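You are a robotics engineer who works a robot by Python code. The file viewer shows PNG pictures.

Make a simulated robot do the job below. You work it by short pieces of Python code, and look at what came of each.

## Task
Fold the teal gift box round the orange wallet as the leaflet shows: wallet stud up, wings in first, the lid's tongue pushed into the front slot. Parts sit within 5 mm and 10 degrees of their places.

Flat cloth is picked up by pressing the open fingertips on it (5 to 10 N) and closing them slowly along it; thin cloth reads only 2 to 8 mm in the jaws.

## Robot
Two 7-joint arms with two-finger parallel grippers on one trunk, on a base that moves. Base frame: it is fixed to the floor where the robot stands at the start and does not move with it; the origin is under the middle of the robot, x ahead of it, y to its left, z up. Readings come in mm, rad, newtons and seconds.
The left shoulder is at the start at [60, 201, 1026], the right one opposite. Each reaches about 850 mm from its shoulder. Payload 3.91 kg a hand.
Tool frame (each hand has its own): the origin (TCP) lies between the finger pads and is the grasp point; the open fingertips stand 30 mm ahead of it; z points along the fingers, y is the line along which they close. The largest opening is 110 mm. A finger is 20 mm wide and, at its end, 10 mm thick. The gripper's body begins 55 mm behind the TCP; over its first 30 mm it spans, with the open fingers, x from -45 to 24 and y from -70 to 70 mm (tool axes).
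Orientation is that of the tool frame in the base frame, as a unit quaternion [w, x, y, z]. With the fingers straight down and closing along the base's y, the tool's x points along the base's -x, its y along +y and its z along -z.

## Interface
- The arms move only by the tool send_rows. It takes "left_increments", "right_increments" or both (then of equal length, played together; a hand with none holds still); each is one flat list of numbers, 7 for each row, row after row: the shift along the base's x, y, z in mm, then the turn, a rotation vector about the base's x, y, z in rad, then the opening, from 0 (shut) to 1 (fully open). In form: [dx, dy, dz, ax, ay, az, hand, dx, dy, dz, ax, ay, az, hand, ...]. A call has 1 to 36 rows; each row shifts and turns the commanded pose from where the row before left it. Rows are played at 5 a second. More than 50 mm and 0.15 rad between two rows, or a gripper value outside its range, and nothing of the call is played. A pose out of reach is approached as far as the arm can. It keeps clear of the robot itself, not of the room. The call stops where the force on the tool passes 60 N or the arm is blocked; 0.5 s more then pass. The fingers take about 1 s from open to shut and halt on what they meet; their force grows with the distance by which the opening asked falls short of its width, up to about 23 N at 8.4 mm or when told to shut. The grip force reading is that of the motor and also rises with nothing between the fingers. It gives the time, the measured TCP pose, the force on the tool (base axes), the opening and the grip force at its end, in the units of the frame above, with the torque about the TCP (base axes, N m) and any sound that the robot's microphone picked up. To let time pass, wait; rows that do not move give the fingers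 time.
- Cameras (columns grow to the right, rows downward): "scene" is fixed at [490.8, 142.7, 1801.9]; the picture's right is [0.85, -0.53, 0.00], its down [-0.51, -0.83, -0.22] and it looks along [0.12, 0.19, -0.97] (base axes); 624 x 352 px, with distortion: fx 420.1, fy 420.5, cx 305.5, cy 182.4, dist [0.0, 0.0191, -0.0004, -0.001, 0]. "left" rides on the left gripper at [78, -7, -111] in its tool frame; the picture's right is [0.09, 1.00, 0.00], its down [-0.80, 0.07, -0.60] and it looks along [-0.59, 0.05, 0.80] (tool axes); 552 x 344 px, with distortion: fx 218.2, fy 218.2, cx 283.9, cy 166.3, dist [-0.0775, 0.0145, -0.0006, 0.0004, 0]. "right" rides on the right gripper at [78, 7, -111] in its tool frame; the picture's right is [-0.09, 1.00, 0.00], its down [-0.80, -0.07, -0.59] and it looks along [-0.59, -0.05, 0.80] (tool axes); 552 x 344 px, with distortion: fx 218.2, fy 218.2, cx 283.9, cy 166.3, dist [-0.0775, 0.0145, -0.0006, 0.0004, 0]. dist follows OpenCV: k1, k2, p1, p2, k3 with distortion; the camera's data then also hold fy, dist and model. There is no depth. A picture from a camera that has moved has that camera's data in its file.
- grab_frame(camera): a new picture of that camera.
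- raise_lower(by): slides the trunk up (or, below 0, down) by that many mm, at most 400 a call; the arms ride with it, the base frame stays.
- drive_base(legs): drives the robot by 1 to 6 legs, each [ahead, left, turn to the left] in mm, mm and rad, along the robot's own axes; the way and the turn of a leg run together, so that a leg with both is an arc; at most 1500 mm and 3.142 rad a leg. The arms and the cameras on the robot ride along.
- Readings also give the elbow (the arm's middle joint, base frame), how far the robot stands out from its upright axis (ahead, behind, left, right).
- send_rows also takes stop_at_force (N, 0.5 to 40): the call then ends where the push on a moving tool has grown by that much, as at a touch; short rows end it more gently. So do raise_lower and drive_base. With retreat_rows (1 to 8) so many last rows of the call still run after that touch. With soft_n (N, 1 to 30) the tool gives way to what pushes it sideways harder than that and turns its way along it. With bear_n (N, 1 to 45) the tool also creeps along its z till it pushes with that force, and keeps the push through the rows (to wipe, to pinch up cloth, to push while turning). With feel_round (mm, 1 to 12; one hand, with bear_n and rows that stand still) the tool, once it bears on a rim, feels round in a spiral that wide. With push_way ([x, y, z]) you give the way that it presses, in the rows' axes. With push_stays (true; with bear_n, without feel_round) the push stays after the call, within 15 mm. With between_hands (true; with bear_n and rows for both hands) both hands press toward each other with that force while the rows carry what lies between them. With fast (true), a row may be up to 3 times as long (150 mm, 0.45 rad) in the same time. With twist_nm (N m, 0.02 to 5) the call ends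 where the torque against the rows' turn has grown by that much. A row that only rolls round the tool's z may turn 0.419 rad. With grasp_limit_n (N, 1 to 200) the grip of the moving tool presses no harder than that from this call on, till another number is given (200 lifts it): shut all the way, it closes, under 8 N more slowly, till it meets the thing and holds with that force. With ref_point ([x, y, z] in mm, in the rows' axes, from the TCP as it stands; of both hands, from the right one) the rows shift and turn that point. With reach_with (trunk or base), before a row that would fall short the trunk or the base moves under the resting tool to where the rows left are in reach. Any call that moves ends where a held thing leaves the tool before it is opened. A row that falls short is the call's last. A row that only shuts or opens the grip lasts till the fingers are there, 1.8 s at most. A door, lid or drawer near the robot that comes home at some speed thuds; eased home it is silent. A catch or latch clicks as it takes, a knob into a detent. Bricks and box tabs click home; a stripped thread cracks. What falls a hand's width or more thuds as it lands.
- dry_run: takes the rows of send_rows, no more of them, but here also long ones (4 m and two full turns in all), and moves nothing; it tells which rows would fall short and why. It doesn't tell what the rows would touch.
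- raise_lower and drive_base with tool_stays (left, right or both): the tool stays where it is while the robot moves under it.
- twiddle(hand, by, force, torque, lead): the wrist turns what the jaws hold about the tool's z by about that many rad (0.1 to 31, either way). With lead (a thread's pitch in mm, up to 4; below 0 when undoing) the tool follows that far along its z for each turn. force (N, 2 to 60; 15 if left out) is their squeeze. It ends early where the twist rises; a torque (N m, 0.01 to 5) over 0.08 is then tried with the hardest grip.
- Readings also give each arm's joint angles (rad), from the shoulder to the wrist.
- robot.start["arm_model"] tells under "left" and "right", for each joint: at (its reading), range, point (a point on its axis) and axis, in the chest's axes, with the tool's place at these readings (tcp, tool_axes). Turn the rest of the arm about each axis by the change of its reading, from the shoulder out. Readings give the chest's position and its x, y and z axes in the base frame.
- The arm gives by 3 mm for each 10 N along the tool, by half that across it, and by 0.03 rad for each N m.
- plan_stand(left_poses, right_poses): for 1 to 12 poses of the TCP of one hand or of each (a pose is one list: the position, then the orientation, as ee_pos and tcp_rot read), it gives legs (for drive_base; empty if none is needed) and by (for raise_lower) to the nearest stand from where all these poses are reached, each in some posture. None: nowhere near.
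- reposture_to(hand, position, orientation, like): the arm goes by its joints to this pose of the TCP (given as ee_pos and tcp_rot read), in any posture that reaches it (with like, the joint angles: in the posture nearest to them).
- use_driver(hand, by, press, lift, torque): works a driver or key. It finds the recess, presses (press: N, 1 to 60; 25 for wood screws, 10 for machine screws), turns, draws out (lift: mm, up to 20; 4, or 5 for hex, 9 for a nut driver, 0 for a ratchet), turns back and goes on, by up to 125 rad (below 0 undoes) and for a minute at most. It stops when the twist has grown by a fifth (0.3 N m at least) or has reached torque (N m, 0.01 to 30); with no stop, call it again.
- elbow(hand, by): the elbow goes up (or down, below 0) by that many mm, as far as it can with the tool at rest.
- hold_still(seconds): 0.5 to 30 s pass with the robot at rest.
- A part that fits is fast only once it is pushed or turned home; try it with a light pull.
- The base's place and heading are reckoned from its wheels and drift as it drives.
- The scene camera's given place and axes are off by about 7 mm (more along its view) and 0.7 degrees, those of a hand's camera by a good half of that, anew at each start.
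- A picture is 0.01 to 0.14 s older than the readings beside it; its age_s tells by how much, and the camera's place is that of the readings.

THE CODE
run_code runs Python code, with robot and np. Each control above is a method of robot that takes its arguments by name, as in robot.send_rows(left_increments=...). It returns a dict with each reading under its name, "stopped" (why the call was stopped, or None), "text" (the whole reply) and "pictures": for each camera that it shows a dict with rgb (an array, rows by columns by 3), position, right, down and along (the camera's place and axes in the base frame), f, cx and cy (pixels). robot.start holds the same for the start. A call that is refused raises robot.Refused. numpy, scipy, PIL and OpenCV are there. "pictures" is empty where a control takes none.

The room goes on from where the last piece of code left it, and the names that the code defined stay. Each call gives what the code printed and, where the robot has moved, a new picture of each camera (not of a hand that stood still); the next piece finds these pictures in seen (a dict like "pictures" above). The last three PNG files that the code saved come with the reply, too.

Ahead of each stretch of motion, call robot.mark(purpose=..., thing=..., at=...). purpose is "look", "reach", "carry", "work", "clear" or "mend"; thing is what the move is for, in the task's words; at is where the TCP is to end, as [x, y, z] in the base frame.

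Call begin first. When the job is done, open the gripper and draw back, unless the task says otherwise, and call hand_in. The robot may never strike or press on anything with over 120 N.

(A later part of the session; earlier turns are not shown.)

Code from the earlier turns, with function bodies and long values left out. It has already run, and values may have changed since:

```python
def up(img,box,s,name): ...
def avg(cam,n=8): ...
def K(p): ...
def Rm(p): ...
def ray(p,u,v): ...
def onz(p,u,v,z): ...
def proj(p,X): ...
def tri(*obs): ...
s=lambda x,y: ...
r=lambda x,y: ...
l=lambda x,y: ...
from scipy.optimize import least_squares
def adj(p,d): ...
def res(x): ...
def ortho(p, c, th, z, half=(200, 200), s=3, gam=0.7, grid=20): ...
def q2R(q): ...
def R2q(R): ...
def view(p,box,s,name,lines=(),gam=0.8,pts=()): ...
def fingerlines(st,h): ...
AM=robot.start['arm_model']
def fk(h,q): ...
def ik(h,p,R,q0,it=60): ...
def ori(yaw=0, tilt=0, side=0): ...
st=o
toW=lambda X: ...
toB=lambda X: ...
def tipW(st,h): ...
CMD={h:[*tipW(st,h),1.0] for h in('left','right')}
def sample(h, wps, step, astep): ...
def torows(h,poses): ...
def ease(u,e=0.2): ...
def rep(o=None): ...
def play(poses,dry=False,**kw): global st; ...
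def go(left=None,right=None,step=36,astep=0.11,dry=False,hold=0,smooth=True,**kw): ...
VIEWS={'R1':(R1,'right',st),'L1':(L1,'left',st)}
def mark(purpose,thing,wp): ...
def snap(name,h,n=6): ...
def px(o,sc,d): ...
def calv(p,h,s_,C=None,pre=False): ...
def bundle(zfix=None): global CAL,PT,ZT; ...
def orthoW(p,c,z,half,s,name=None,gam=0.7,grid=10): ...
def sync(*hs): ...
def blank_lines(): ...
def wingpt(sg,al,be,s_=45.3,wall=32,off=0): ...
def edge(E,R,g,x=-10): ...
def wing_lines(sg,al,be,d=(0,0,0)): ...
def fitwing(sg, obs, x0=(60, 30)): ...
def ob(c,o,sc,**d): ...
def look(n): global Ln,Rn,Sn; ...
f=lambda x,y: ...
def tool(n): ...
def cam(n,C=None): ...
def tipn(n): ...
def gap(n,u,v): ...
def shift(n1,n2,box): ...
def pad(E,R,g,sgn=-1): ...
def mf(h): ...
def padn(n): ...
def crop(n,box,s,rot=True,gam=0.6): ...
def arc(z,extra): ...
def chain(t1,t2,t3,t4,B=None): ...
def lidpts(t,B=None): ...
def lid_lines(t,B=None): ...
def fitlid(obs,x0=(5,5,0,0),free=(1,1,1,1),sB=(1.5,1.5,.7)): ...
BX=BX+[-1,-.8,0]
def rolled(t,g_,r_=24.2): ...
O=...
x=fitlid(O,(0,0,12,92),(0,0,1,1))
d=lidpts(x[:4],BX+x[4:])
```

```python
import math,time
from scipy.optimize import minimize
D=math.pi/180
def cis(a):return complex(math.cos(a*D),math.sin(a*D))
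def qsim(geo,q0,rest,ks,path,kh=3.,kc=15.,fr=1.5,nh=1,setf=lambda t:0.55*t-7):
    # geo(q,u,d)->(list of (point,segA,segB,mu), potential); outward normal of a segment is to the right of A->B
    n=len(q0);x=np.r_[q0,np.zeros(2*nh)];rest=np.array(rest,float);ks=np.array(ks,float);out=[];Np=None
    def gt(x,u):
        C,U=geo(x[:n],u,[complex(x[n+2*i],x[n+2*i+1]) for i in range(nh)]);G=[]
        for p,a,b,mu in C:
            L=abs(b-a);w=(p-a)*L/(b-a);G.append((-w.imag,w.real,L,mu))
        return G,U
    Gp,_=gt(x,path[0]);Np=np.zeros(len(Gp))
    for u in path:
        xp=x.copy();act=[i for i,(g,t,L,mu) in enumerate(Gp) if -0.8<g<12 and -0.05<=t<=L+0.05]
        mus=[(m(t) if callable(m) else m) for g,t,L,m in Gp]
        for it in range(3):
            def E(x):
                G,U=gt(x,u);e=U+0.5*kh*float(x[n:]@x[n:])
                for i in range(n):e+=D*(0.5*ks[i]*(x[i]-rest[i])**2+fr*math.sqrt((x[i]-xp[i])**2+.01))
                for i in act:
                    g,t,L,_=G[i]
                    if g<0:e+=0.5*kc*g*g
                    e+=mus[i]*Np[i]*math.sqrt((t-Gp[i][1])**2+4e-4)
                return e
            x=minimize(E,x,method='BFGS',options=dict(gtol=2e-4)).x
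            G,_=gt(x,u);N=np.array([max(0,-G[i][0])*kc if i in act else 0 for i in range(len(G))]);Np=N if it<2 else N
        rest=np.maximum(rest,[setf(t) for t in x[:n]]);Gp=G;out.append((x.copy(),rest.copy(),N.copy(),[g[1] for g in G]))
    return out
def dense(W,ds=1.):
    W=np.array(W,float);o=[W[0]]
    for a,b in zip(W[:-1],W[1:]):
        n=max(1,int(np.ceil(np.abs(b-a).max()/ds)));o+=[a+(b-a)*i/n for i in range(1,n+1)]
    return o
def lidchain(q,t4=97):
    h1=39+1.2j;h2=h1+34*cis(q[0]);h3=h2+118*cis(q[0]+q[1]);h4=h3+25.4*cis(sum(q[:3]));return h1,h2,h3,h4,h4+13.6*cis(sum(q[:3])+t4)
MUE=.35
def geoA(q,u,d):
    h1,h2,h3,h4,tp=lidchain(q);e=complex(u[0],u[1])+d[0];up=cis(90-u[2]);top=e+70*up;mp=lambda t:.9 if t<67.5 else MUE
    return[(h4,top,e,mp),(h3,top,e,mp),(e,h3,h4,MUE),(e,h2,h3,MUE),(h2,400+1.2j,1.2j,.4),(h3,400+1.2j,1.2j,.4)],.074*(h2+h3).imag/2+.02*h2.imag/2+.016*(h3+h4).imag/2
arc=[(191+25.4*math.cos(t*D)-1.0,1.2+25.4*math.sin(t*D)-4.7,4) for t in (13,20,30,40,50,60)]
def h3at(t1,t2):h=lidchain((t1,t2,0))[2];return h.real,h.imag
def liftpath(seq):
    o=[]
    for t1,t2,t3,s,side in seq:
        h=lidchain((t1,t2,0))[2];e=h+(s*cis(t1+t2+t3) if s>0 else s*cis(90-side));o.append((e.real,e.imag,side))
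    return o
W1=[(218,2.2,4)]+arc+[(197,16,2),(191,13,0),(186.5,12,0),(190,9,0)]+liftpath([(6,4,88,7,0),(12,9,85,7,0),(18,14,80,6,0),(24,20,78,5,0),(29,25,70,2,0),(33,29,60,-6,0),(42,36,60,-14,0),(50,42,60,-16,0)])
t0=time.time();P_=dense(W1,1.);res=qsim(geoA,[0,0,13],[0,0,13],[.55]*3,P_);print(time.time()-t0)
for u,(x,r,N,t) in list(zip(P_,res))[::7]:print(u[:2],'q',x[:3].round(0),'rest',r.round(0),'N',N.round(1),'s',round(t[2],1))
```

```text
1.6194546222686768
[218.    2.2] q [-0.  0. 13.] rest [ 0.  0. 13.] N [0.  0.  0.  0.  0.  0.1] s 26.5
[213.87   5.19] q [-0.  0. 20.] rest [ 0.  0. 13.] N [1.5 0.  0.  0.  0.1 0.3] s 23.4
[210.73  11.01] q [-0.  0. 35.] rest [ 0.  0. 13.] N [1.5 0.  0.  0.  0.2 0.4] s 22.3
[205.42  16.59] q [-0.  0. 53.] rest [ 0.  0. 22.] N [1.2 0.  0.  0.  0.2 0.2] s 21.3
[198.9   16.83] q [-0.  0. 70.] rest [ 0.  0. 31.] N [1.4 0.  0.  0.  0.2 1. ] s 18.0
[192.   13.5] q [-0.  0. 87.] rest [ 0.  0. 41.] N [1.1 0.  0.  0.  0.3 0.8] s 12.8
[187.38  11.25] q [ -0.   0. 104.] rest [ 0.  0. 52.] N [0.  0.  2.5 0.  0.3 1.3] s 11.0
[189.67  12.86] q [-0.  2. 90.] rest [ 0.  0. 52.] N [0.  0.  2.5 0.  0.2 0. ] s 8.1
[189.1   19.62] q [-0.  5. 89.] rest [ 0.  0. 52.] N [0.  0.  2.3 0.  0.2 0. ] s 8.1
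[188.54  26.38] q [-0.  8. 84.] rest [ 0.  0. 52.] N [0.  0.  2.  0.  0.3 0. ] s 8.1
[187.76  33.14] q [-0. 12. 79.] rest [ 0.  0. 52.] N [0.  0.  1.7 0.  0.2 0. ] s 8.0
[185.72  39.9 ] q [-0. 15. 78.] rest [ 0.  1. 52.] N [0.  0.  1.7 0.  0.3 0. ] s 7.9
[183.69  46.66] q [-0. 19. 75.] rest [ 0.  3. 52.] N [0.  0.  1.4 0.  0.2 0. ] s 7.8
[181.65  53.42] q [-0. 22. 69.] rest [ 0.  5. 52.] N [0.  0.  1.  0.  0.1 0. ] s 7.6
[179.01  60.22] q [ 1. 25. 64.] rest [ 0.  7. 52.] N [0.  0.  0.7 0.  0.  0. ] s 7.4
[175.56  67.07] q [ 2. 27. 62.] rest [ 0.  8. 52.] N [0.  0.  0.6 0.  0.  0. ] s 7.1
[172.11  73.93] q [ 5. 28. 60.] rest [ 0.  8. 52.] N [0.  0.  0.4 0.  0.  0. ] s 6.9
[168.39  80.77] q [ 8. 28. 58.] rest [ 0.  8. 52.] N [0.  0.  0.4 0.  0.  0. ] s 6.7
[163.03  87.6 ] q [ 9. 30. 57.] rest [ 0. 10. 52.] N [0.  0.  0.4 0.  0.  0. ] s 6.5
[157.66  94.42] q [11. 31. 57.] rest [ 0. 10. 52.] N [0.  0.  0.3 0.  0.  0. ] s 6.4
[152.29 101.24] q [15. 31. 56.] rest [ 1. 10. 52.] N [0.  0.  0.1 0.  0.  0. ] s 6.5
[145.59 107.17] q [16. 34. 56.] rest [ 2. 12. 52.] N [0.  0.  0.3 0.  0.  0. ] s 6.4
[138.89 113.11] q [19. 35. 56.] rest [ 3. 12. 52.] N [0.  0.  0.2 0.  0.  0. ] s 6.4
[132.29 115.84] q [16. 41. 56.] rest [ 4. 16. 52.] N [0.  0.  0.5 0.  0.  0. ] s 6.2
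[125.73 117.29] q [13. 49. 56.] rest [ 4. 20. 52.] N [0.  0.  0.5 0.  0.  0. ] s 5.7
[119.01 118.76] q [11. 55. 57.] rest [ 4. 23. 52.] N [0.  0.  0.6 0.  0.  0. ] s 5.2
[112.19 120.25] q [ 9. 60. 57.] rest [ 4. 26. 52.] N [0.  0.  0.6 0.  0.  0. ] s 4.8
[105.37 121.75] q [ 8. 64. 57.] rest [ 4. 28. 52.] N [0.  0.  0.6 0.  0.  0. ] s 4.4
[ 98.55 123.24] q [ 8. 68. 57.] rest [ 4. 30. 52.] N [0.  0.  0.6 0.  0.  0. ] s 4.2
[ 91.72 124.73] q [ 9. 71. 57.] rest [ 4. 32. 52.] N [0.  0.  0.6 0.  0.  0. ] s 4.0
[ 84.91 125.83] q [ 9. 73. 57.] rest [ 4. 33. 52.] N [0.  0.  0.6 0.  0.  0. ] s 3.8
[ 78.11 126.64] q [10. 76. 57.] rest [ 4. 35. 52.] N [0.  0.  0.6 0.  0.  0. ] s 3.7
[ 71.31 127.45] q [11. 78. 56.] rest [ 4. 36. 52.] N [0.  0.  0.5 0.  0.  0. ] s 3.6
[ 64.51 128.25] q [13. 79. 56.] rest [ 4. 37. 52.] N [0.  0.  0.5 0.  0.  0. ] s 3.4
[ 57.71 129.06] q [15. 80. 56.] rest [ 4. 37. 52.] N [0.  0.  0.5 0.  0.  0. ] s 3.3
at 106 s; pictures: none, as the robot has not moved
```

```python
seq=[(0,5,85,-.01,4),(0,12,78,-.01,4),(0,20,70,-.01,3),(0,28,62,-.5,2),(0,36,60,-1.2,1),(0,45,60,-2.5,0),(0,50,60,-4.5,0),(0,55,60,-8,0),(0,60,60,-13,0),(8,59,60,-15,0),(20,56,60,-15,0),(32,53,60,-15,0),(40,52,60,-15,0)]
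W1=[(218,2.2,4)]+arc+[(197,17,4),(191,16,4),(184.5,15,4),(190,9,4),(191.2,5,4),(191.2,1.5,4)]+liftpath(seq)
print(np.array(W1).round(1))
for mue,mup,da,dz in[(.35,.9,0,0),(.35,.9,.8,.8),(.35,.9,-.8,0),(.6,1.1,0,.5),(.9,1.1,0,.5)]:
    def geoA(q,u,d):
        h1,h2,h3,h4,tp=lidchain(q);e=complex(u[0]+da,u[1]+dz)+d[0];up=cis(90-u[2]);top=e+70*up;mp=lambda t:mup if t<67.5 else mue
        return[(h4,top,e,mp),(h3,top,e-.5*up,mp),(e,h3,h4,mue),(e,h2,h3,mue),(h2,400+1.2j,1.2j,.4),(h3,400+1.2j,1.2j,.4)],.074*(h2+h3).imag/2+.02*h2.imag/2+.016*(h3+h4).imag/2
    P_=dense(W1,.5);res=qsim(geoA,[0,0,13],[0,0,13],[.55]*3,P_)
    print(mue,mup,da,dz,'maxN',np.max([r[2][:4] for r in res],0).round(1),'end',res[-1][0][:3].round(0),'rest',res[-1][1].round(0),'overlap',round(70-res[-1][3][1],1),'max t3',round(max(r[0][2] for r in res)))
```

```text
[[218.    2.2   4. ]
 [214.7   2.2   4. ]
 [213.9   5.2   4. ]
 [212.    9.2   4. ]
 [209.5  12.8   4. ]
 [206.3  16.    4. ]
 [202.7  18.5   4. ]
 [197.   17.    4. ]
 [191.   16.    4. ]
 [184.5  15.    4. ]
 [190.    9.    4. ]
 [191.2   5.    4. ]
 [191.2   1.5   4. ]
 [190.6  11.5   4. ]
 [188.4  25.7   4. ]
 [183.9  41.5   3. ]
 [177.2  56.1   2. ]
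 [168.4  69.4   1. ]
 [156.4  82.1   0. ]
 [148.8  87.1   0. ]
 [140.7  89.9   0. ]
 [132.   90.4   0. ]
 [118.8  99.6   0. ]
 [ 99.5 112.3   0. ]
 [ 78.1 121.8   0. ]
 [ 60.9 126.    0. ]]
0.35 0.9 0 0 maxN [1.7 1.  2.4 0.2] end [42. 50. 55.] rest [16. 25. 55.] overlap 15.8 max t3 112
0.35 0.9 0.8 0.8 maxN [1.5 0.9 2.1 0.1] end [41. 50. 53.] rest [16. 25. 53.] overlap 14.9 max t3 108
0.35 0.9 -0.8 0 maxN [3.5 2.  2.9 0.7] end [42. 50. 56.] rest [16. 25. 56.] overlap 16.0 max t3 115
0.6 1.1 0 0.5 maxN [1.8 2.1 2.2 0.1] end [40. 52. 55.] rest [15. 27. 54.] overlap 14.5 max t3 111
0.9 1.1 0 0.5 maxN [1.8 2.2 2.2 0.1] end [40. 52. 54.] rest [15. 27. 54.] overlap 14.6 max t3 111
at 106 s; pictures: none, as the robot has not moved
```

```python
Rr=ori(90,0,4.5);g=.3;bb=-.5
def PP(a,z,side=4.5,g=.3):return pad((a,bb,z),ori(90,0,side),g)
mark('work',"fold the lid's front flap",PP(184.8,15.3))
o=play({'right':[PP(218.3,3.3,2.2),PP(217,2.4),PP(215.8,2.4),PP(214.8,2.6)]+[PP(214.8,2.6)]*2})
F=mf('right');print(F)
look(49);view(Rn,(230,20,350,200),6,'r.png',lines=lid_lines((0,0,13.25,97),BX+[.81,-.64,-.24]));print(padn('R49'))
```

```text
t 107.6 stopped: None | trunk 1026.3
  left tip [-34.34   3.83  22.87] d [ 0.86 -1.77  5.27] dR [-0.16  0.24 -0.19] F [-1.46  1.06 12.  ] M [ 0.1   0.05 -0.02] w 43.6 0.0
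  right tip [198.05   0.67   4.16] d [-0.3   1.17  0.27] dR [-0.19 -0.79  0.18] F [ 1.46 -0.01  0.1 ] M [-0.   -0.07 -0.01] w 33.5 1.2
  > left_mean force: [-1.99, -0.6, 12.61]
  > right_mean force: [1.84, -0.12, 0.3]
  > right joints allow a turn about the tool's z of: [4.363, -1.92]
[ 1.73 -0.64  0.3 ]
[214.58   0.29   2.98]
at 108 s; pictures: scene, right, r.png
```

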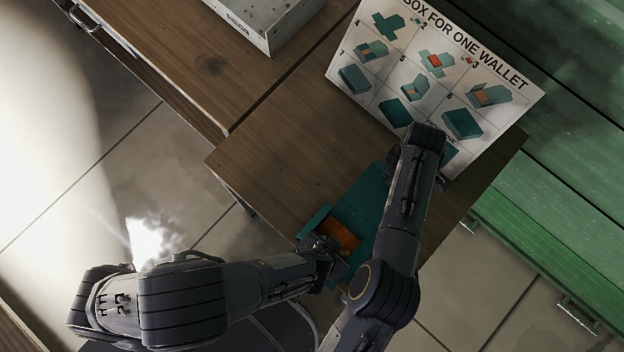

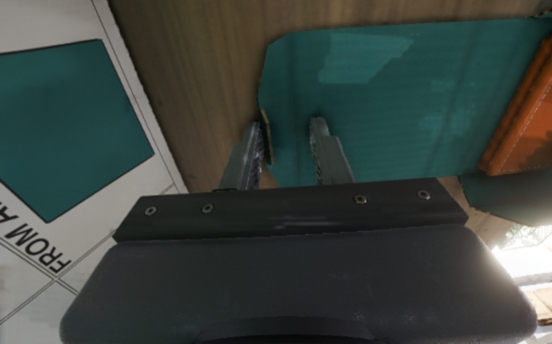

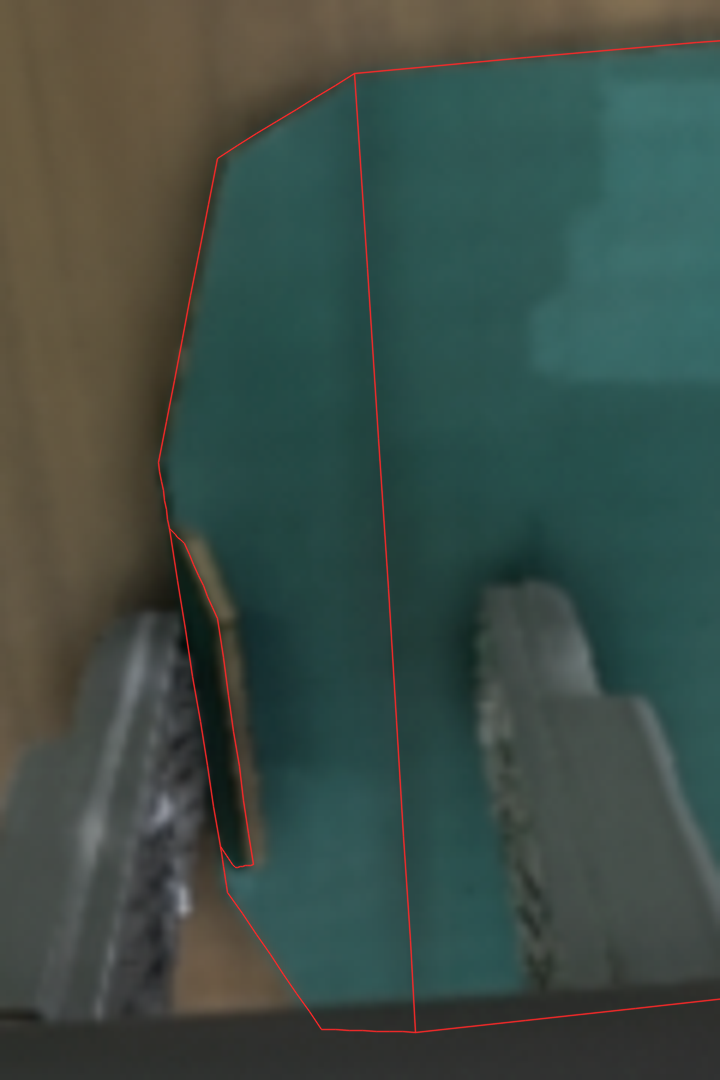

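```python
arc=[(214.8+25.4*(math.cos(t*D)-math.cos(14*D)),2.6+25.4*(math.sin(t*D)-math.sin(14*D))) for t in (18,25,34,45,58)]
o=play({'right':[PP(*p) for p in arc+[(197.5,18.5),(191.5,17.5),(187,16.5),(184.8,15.8)]]})
VIEWS['R50']=(o['pictures']['right'],'right',o)
o=play({'right':[PP(*p) for p in [(187,13.5),(190,10),(191.6,6),(191.6,3.2),(191.6,1.7)]]+[PP(191.6,1.7)]*2})
look(51)
view(cam('R50'),(210,10,370,200),5,'r0.png',lines=lid_lines((0,0,112,97),BX+[.5,-.64,-.24]))
view(Rn,(210,10,370,200),5,'r.png',lines=lid_lines((0,0,86,97),BX+[.5,-.64,-.24]));print(padn('R50'),padn('R51'),mf('right'))
```

```text
t 109.9 stopped: None | trunk 1026.3
  left tip [-34.34   3.83  22.87] d [ 0.86 -1.77  5.27] dR [-0.16  0.24 -0.19] F [-1.76  1.46 12.  ] M [ 0.1   0.03 -0.04] w 43.6 0.0
  right tip [168.48   0.89  17.58] d [0.13 1.39 0.48] dR [-0.06 -0.4   0.11] F [ 1.47 -1.37  1.  ] M [-0.06 -0.07 -0.04] w 33.5 1.4
  > right joints allow a turn about the tool's z of: [4.189, -1.92]
Traceback (most recent call last):
  File "code79", line 4, in <module>
    VIEWS['R50']=(o['pictures']['right'],'right',o)
                  ~~~~~~~~~~~~~^^^^^^^^^
KeyError: 'right'
at 110 s; pictures: scene, right
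```

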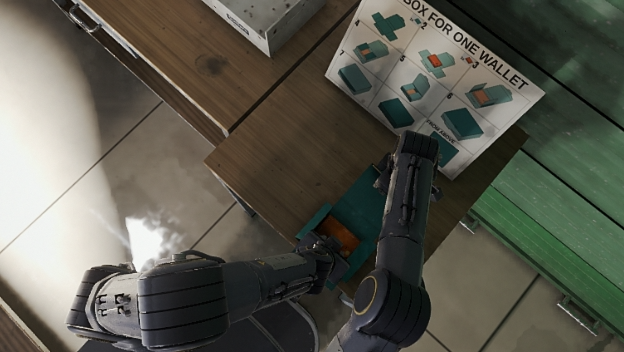

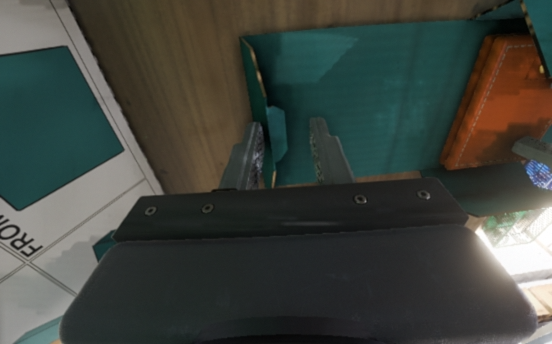

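```python
VIEWS['R50']=(seen['right'],'right',st)
view(cam('R50'),(210,10,370,200),5,'r0.png',lines=lid_lines((0,0,112,97),BX+[.5,-.64,-.24]));view(cam('R50'),(210,10,370,200),5,'r1.png',gam=.6);print(padn('R50'))
```

```text
[184.35   0.65  16.38]
at 110 s; pictures: r0.png, r1.png
```

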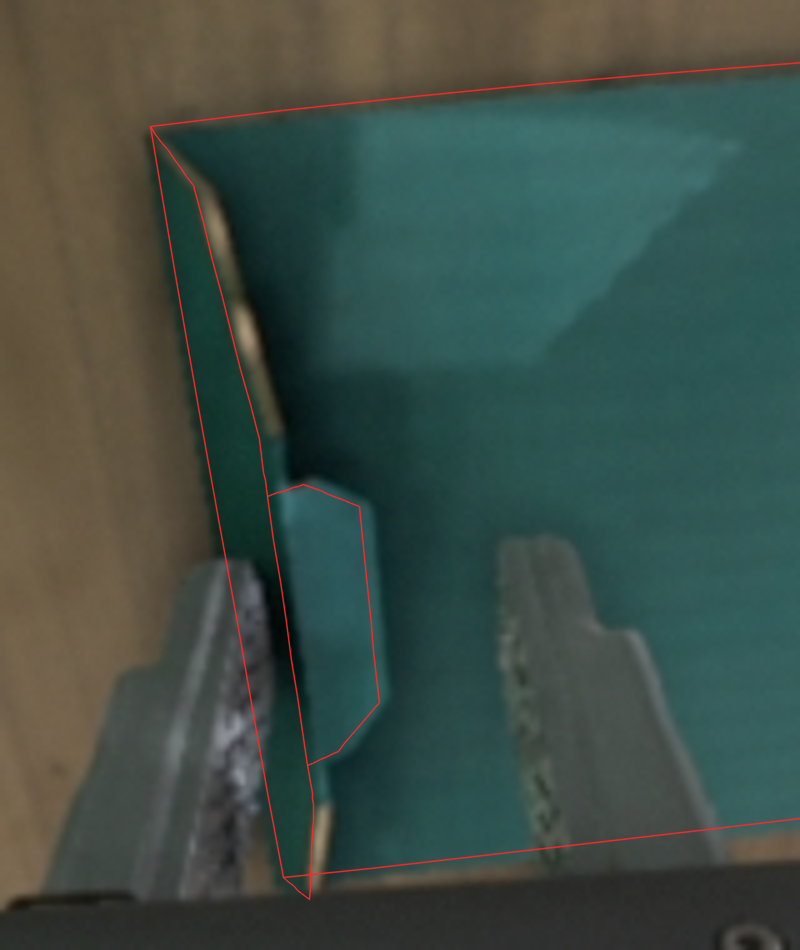

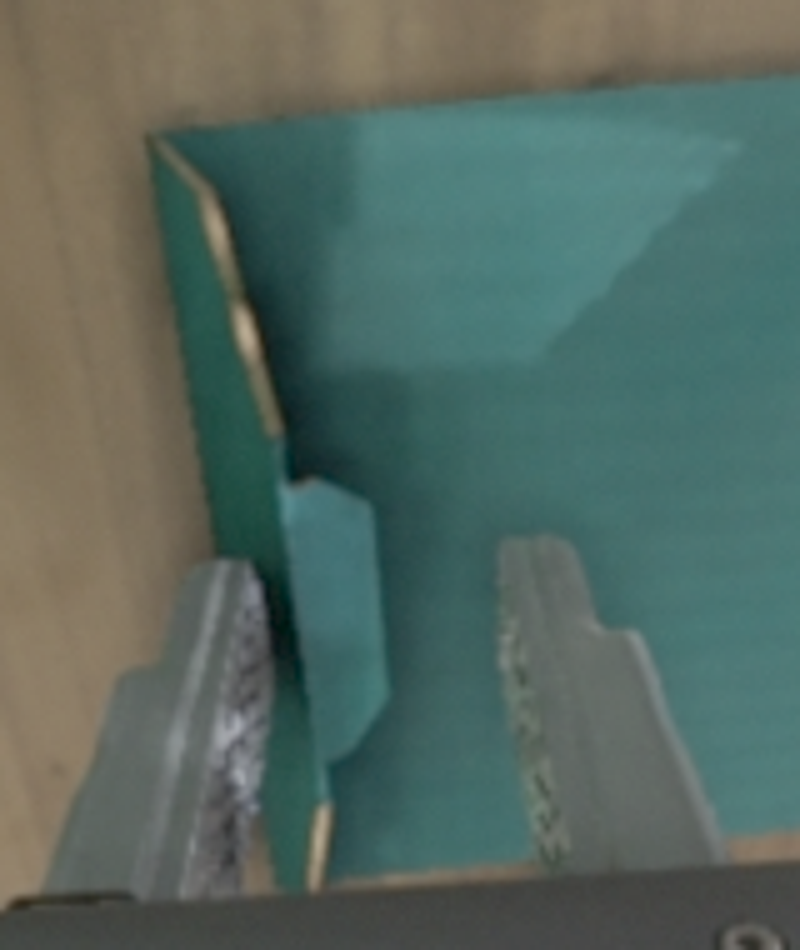

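```python
seq=[(0,2,88,-.01,4.5),(0,5,85,-.01,4.5),(0,9,80,-.01,4),(0,14,78,-.01,3.5),(0,20,70,-.01,3),(0,26,62,-.4,2),(0,32,60,-.9,1),(0,37,60,-1.4,.5),(0,40,60,-1.8,0)]
LP=[(a+.3,z,s) for a,z,s in liftpath(seq)]
mark('work','raise the lid',PP(*LP[-1]))
o=play({'right':[PP(*p) for p in [(187,13.5),(190,10),(191.7,6),(191.7,3),(191.5,1.7),(191.4,1.7)]+LP]})
look(51)
view(Rn,(180,0,552,260),3,'r.png',lines=lid_lines((0,40,60,97),BX+[.3,0,-.24]));print(padn('R51'))
```

```text
t 113.3 stopped: None | trunk 1026.3
  left tip [-34.34   3.83  22.87] d [ 0.86 -1.77  5.27] dR [-0.16  0.24 -0.19] F [-1.21  1.19 12.3 ] M [0.06 0.04 0.01] w 43.6 0.1
  right tip [148.23   0.58  77.  ] d [1.04 1.08 1.75] dR [ 0.25 -0.53  0.24] F [3.36 0.78 3.  ] M [ 0.03 -0.14  0.  ] w 34.1 2.0
  > right joints allow a turn about the tool's z of: [3.665, -2.094]
[165.69   0.36  77.23]
at 113 s; pictures: scene, right, r.png
```

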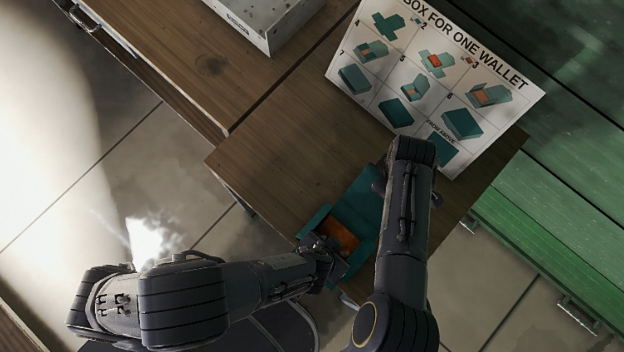

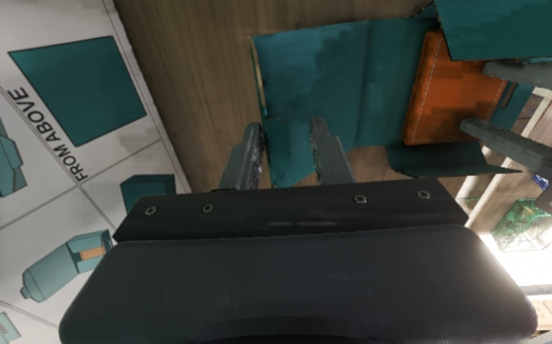

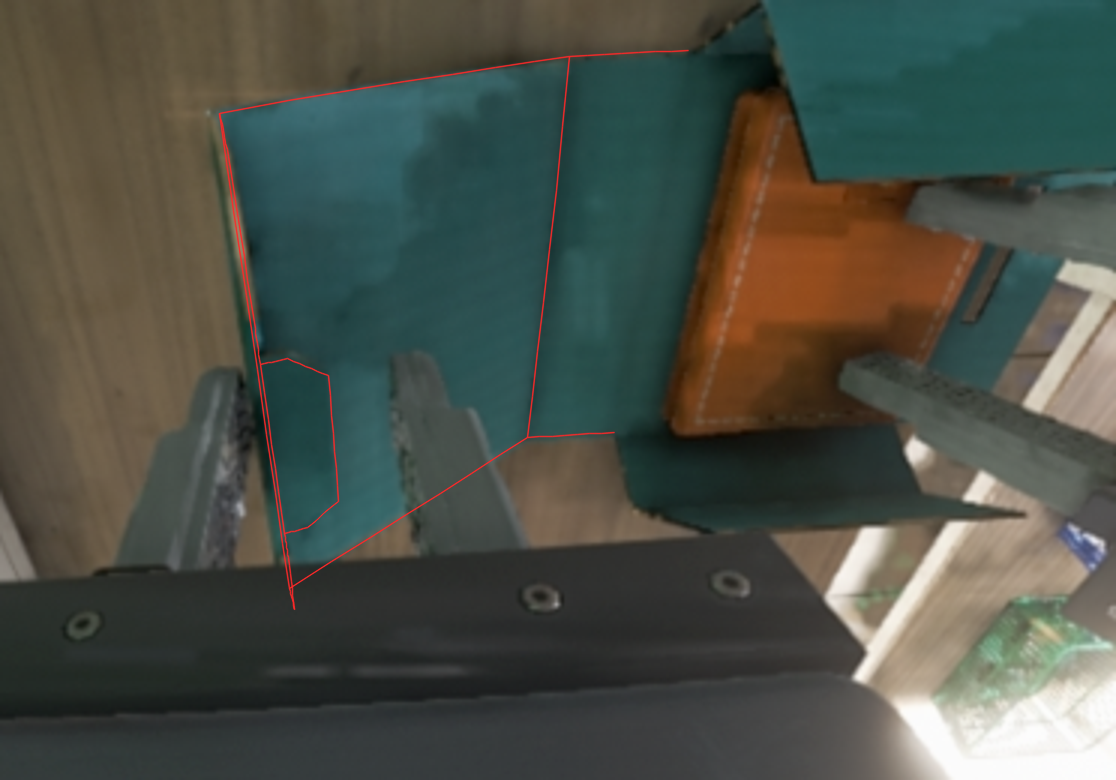

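```python
view(Rn,(215,20,345,195),6,'r.png',gam=.6)
view(Ln,(0,0,552,344),2,'l.png')
view(Sn,(290,130,470,290),6,'s.png',lines=lid_lines((0,40,60,97),BX+[.3,0,-.24]))
```

```text
at 113 s; pictures: r.png, l.png, s.png
```

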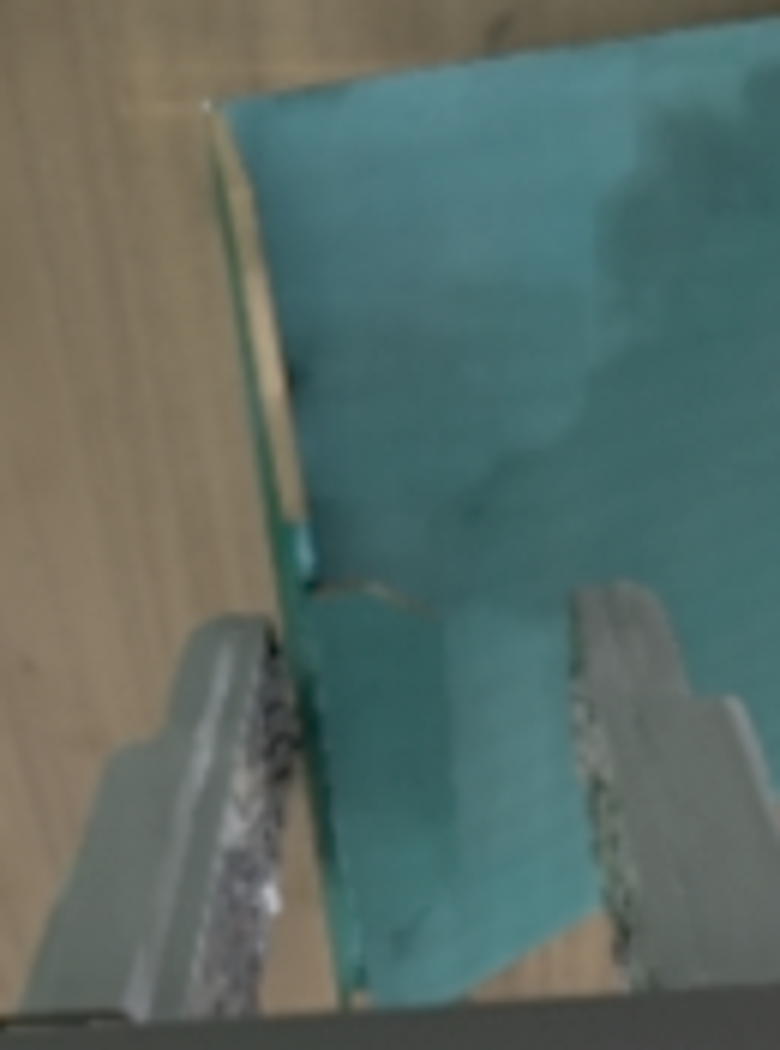

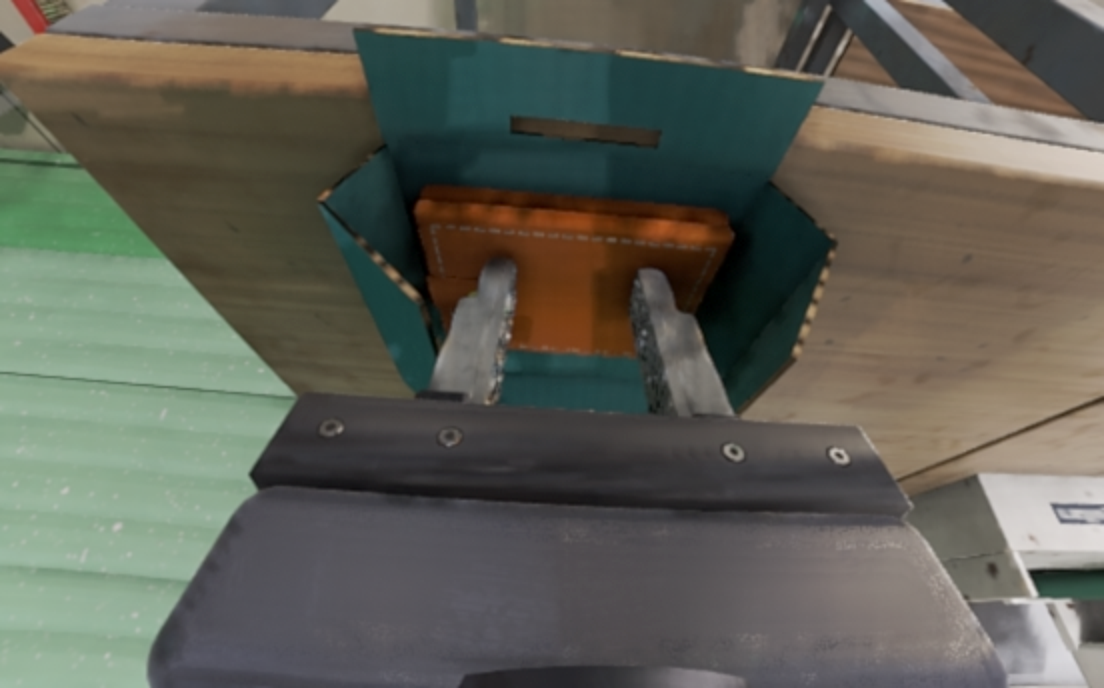

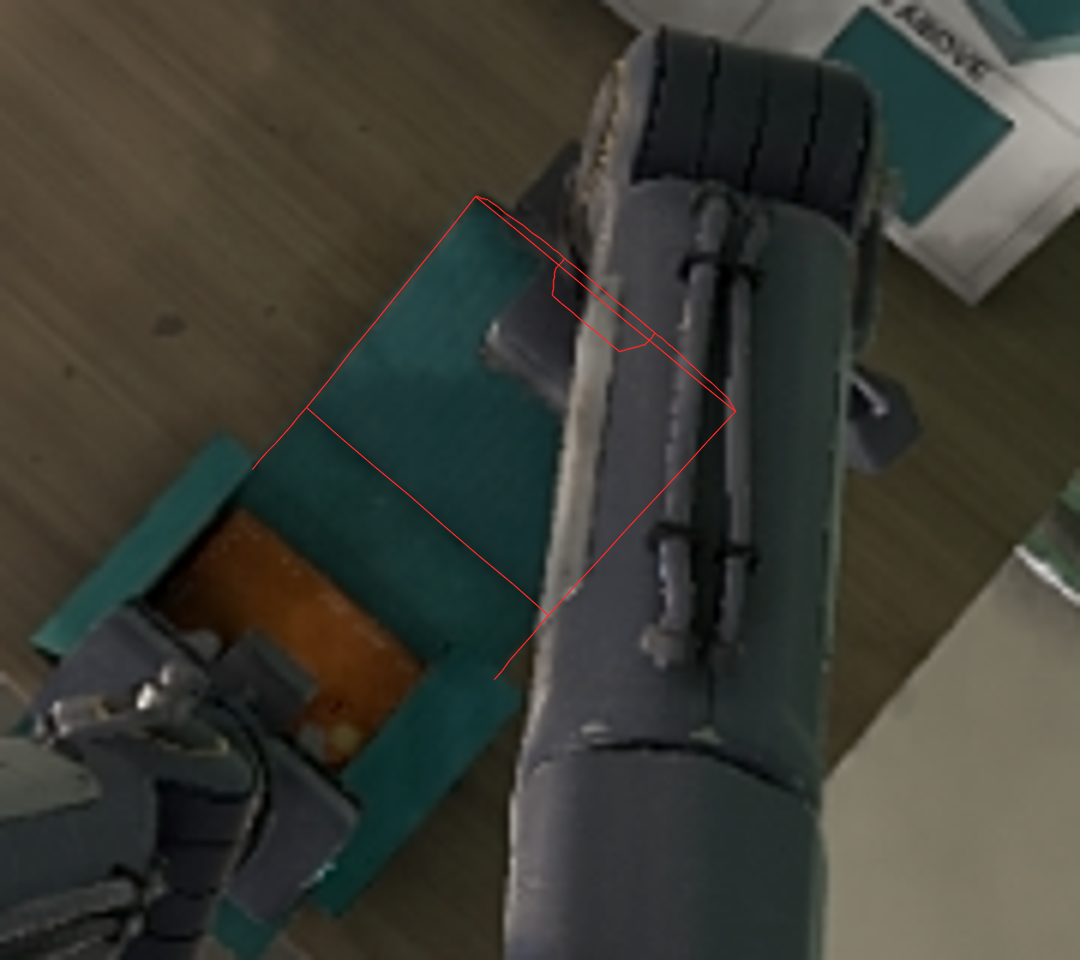

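```python
O=ob(Rn,(215,20),6,**{'3R':(216,104),'fR':(295,520),'4R':(312,592),'mR':(372,583),'tR':(440,618)})
x=fitlid(O,(0,40,60,97),(0,1,1,1))
def PA(gm,r,b,side=0,g=.3):return pad((72.5+r*math.cos(gm*D),b,1.2+r*math.sin(gm*D)),ori(90,0,side),g)
Q=[PA(41,118.2,-.5),PA(45,119,-.5),PA(49,119.2,-1.5),PA(53,119,-3.5),PA(57,118.5,-5.5),PA(61,118,-7.5),PA(65,117.3,-9.5),PA(68,116.7,-11.2),PA(70,116.3,-12.5)]
mark('work','raise the lid',Q[-1])
o=play({'right':Q+[Q[-1]]*2})
look(52)
view(Rn,(180,0,552,260),3,'r.png',lines=lid_lines((0,70,60,97),BX+[.3,0,-.24]));print(padn('R52'),mf('right'))
```

```text
angles [-0.   37.9  65.63 92.43] +- [0.01 0.65 1.04 3.52] dB [-0.73  0.02 -0.12] rms 0.6149953153903345
[[ 37.47   0.02   1.28]
 [ 71.47   0.02   1.28]
 [164.59   0.02  73.76]
 [158.76   0.02  97.97]
 [145.69   0.02  94.23]]
t 115.7 stopped: None | trunk 1026.3
  left tip [-34.34   3.82  22.87] d [ 0.86 -1.78  5.27] dR [-0.14  0.24 -0.3 ] F [-1.96  0.79 11.7 ] M [ 0.09  0.03 -0.05] w 43.6 0.0
  right tip [ 94.92 -10.92 114.  ] d [-0.86  1.58  3.52] dR [ 0.34 -0.46  0.33] F [2.66 2.65 6.6 ] M [ 0.1  -0.16  0.02] w 33.6 1.5
  > left_mean force: [-1.24, -0.45, 11.89]
  > right_mean force: [0.78, 4.16, 4.82]
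  > right joints allow a turn about the tool's z of: [3.491, -2.269]
[112.16 -10.62 113.92] [1.93 3.77 4.82]
at 116 s; pictures: scene, right, r.png
```

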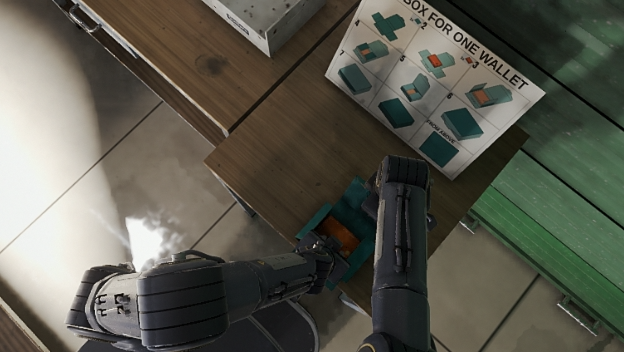

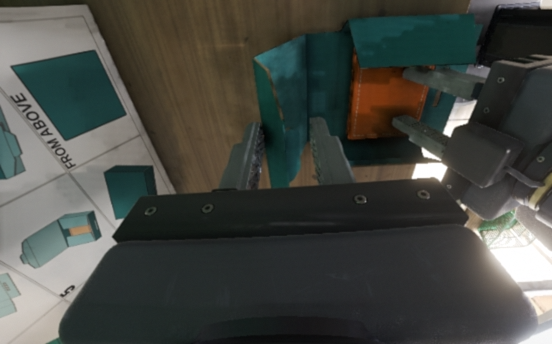

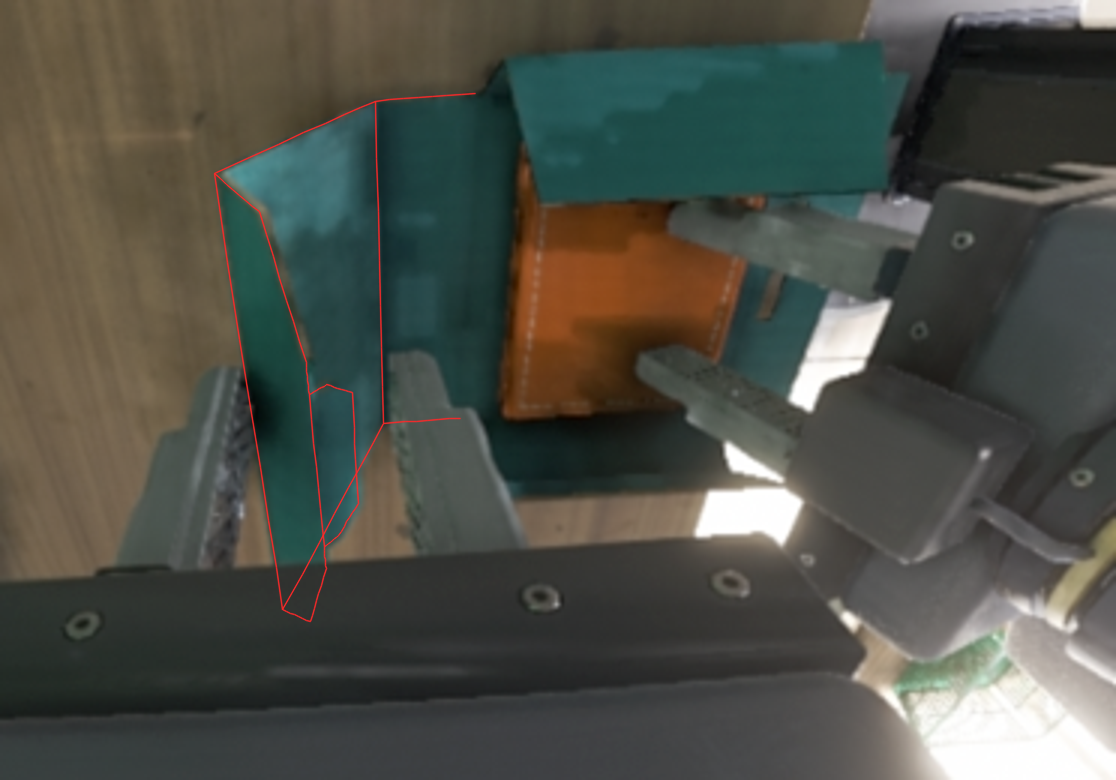

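```python
def PB(a,z,b,side=0,g=.3):return pad((a,b,z),ori(90,0,side),g)
Q=[PB(114.5,113.2,-11),PB(140,108,-8),PB(168,101,-5),(np.array([180,-2,101.]),ori(90,0,3),.2),(np.array([194,0,98.]),ori(90,0,5),0)]
mark('reach','back of the lid',Q[-1])
go(right=Q,step=13,dry=True)
o=go(right=Q,step=13)
look(53)
view(Rn,(180,0,552,260),3,'r.png',lines=lid_lines((0,30,60,97),BX+[.3,0,-.24]));print(tipn('R53'))
```

```text
every row is in reach
t 117.9 stopped: None | trunk 1026.4
  left tip [-34.24   3.79  22.87] d [ 0.96 -1.81  5.27] dR [-0.14  0.24 -0.3 ] F [-1.13  0.75 11.9 ] M [ 0.07  0.01 -0.04] w 43.6 0.1
  right tip [192.11   0.95  99.1 ] d [-1.89  0.95  1.1 ] dR [ 0.01 -0.41  0.1 ] F [-0.34 -0.11  0.1 ] M [-0.01  0.    0.  ] w 0.0 18.3
  > right joints allow a turn about the tool's z of: [4.363, -1.745]
(array([192.49,   0.78,  99.3 ]), array([[ 0.  , -1.  , -0.08],
       [-1.  , -0.  ,  0.  ],
       [-0.  ,  0.08, -1.  ]]))
at 118 s; pictures: scene, right, r.png
```

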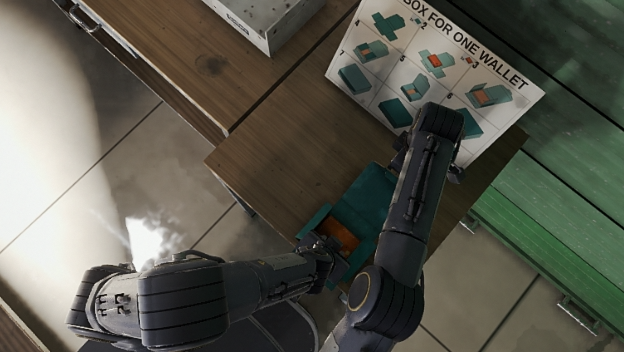

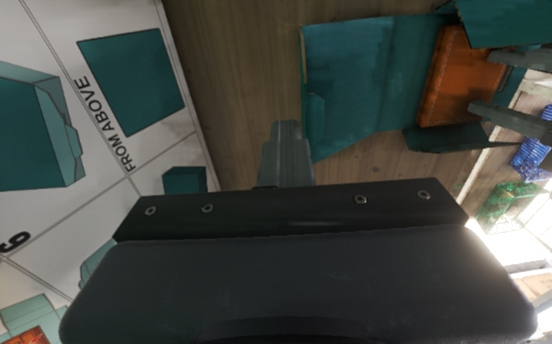

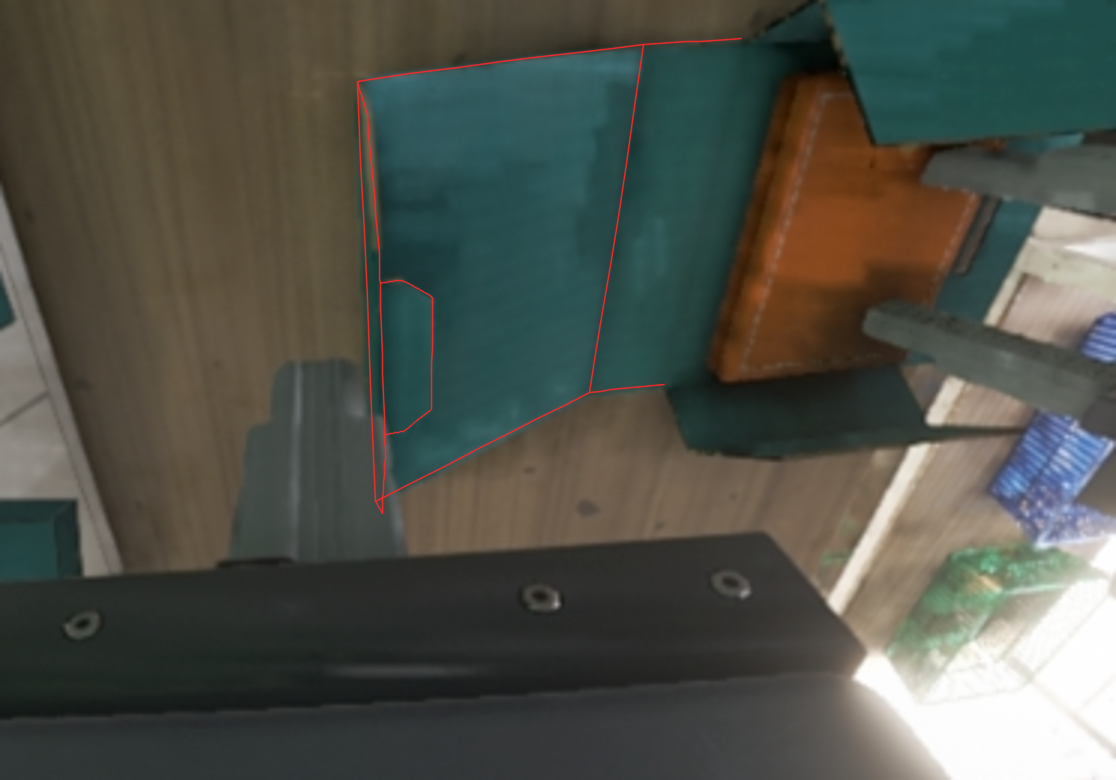

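```python
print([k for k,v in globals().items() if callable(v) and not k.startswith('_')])
t,R=tool('R53')
def on_tool_x(c,u,v,x=10):
    f=lambda p:proj(c,t+R@np.array([x,p[0],30-p[1]]))[0]-[u,v]
    return least_squares(f,[0,10]).x
for k,(u,v) in px((180,0),3,dict(tl=(283,362),tl2=(274,375),si=(270,423),so=(248,429),up=(231,555),tr=(350,360),tr2=(360,372),sri=(365,412),sro=(384,418),upr=(406,550))).items():print(k,on_tool_x(Rn,u,v).round(1))
print(np.array(AM['left']['range']).T,np.array(AM['right']['range']).T)
print(st['left_joint angles'],st['right_joint angles'])
```

```text
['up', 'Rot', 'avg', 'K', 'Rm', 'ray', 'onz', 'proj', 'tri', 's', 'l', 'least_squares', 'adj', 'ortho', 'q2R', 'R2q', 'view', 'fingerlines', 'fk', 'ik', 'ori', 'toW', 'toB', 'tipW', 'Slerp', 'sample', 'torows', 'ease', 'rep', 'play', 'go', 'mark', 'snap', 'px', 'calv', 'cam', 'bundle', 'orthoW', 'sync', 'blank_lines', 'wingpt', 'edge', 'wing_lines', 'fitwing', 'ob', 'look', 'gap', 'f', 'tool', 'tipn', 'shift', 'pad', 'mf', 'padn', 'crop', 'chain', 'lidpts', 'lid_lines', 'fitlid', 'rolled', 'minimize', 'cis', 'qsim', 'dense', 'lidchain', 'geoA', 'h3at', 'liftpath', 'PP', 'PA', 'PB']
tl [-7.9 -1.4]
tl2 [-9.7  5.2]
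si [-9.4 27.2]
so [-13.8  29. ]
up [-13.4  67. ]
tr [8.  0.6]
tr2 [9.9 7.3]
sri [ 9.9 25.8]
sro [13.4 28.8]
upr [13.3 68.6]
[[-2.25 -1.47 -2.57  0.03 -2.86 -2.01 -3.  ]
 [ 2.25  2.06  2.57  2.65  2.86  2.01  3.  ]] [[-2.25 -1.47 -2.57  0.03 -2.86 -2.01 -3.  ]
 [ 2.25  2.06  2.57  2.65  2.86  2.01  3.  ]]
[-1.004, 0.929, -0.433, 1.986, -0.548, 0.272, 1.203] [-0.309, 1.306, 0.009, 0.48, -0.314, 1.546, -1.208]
at 118 s; pictures: none, as the robot has not moved
```

```python
def EO(a,z,side,g=0,b=0):
    R=ori(90,0,side);return(np.array([a,b,z],float)-(55*g+10)*R[:,1],R,g)
def EL(a,z,tilt,g,b=0,x=10):return edge((a,b,z),ori(0,tilt),g,x)
print(EO(180,46,5)[0])
L0=tuple(CMD['left'])
for tl,tf in((55,55),(50,45),(45,40)):
    RR=[EO(180,46,5),EO(130,92,10),EO(68,111,15)]+[EO(68,111,15)]*3+[EO(20,112,20),EO(-22,84,25),EO(-22,84,25),EO(-36,63,35,.75),EO(-36,63,35,.75),EO(-36,63,35,.75),EO(-41,37,21,.7),EO(-41,37,21,.7)]
    LL=[L0]*3+[EL(-55,80,35,.5,8),EL(-55,72,tl,1,10),EL(-55,34,tl,.5),EL(-55,34,tl,.5),EL(-58,34,tl,.5),EL(-125,25,tf,.9),EL(-112,-12,tf,.9,0,-10),EL(-97,-12,tf,.9,0,-10),EL(-77,15,tf,.9,0,-10),EL(-77,15,tf,.9,0,-10),EL(-80,15,tf,.45,0,-10)]
    print(tl,tf);play({'left':LL,'right':RR},dry=True)
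```

```text
[189.96  -0.    45.13]
55 55
left hand would fall short: row 9, 10, 11, 12, 13, 14 (row 9: the arm would meet the robot's body; short by 42.0 mm and 0.0 rad; the last pose is in reach with the trunk moved by -100.0 mm; with reach_with the robot looks for a place from which the rows are in reach)
50 45
left hand would fall short: row 9, 10, 11, 12, 13, 14 (row 9: the arm would meet the robot's body; short by 37.0 mm and 0.035 rad; the last pose is in reach with the trunk moved by -50.0 mm; with reach_with the robot looks for a place from which the rows are in reach)
45 40
left hand would fall short: row 9, 10, 11 (row 9: the arm would meet the robot's body; short by 32.0 mm and 0.052 rad; the last pose is in reach with the trunk moved by -50.0 mm; with reach_with the robot looks for a place from which the rows are in reach)
at 118 s; pictures: scene
```

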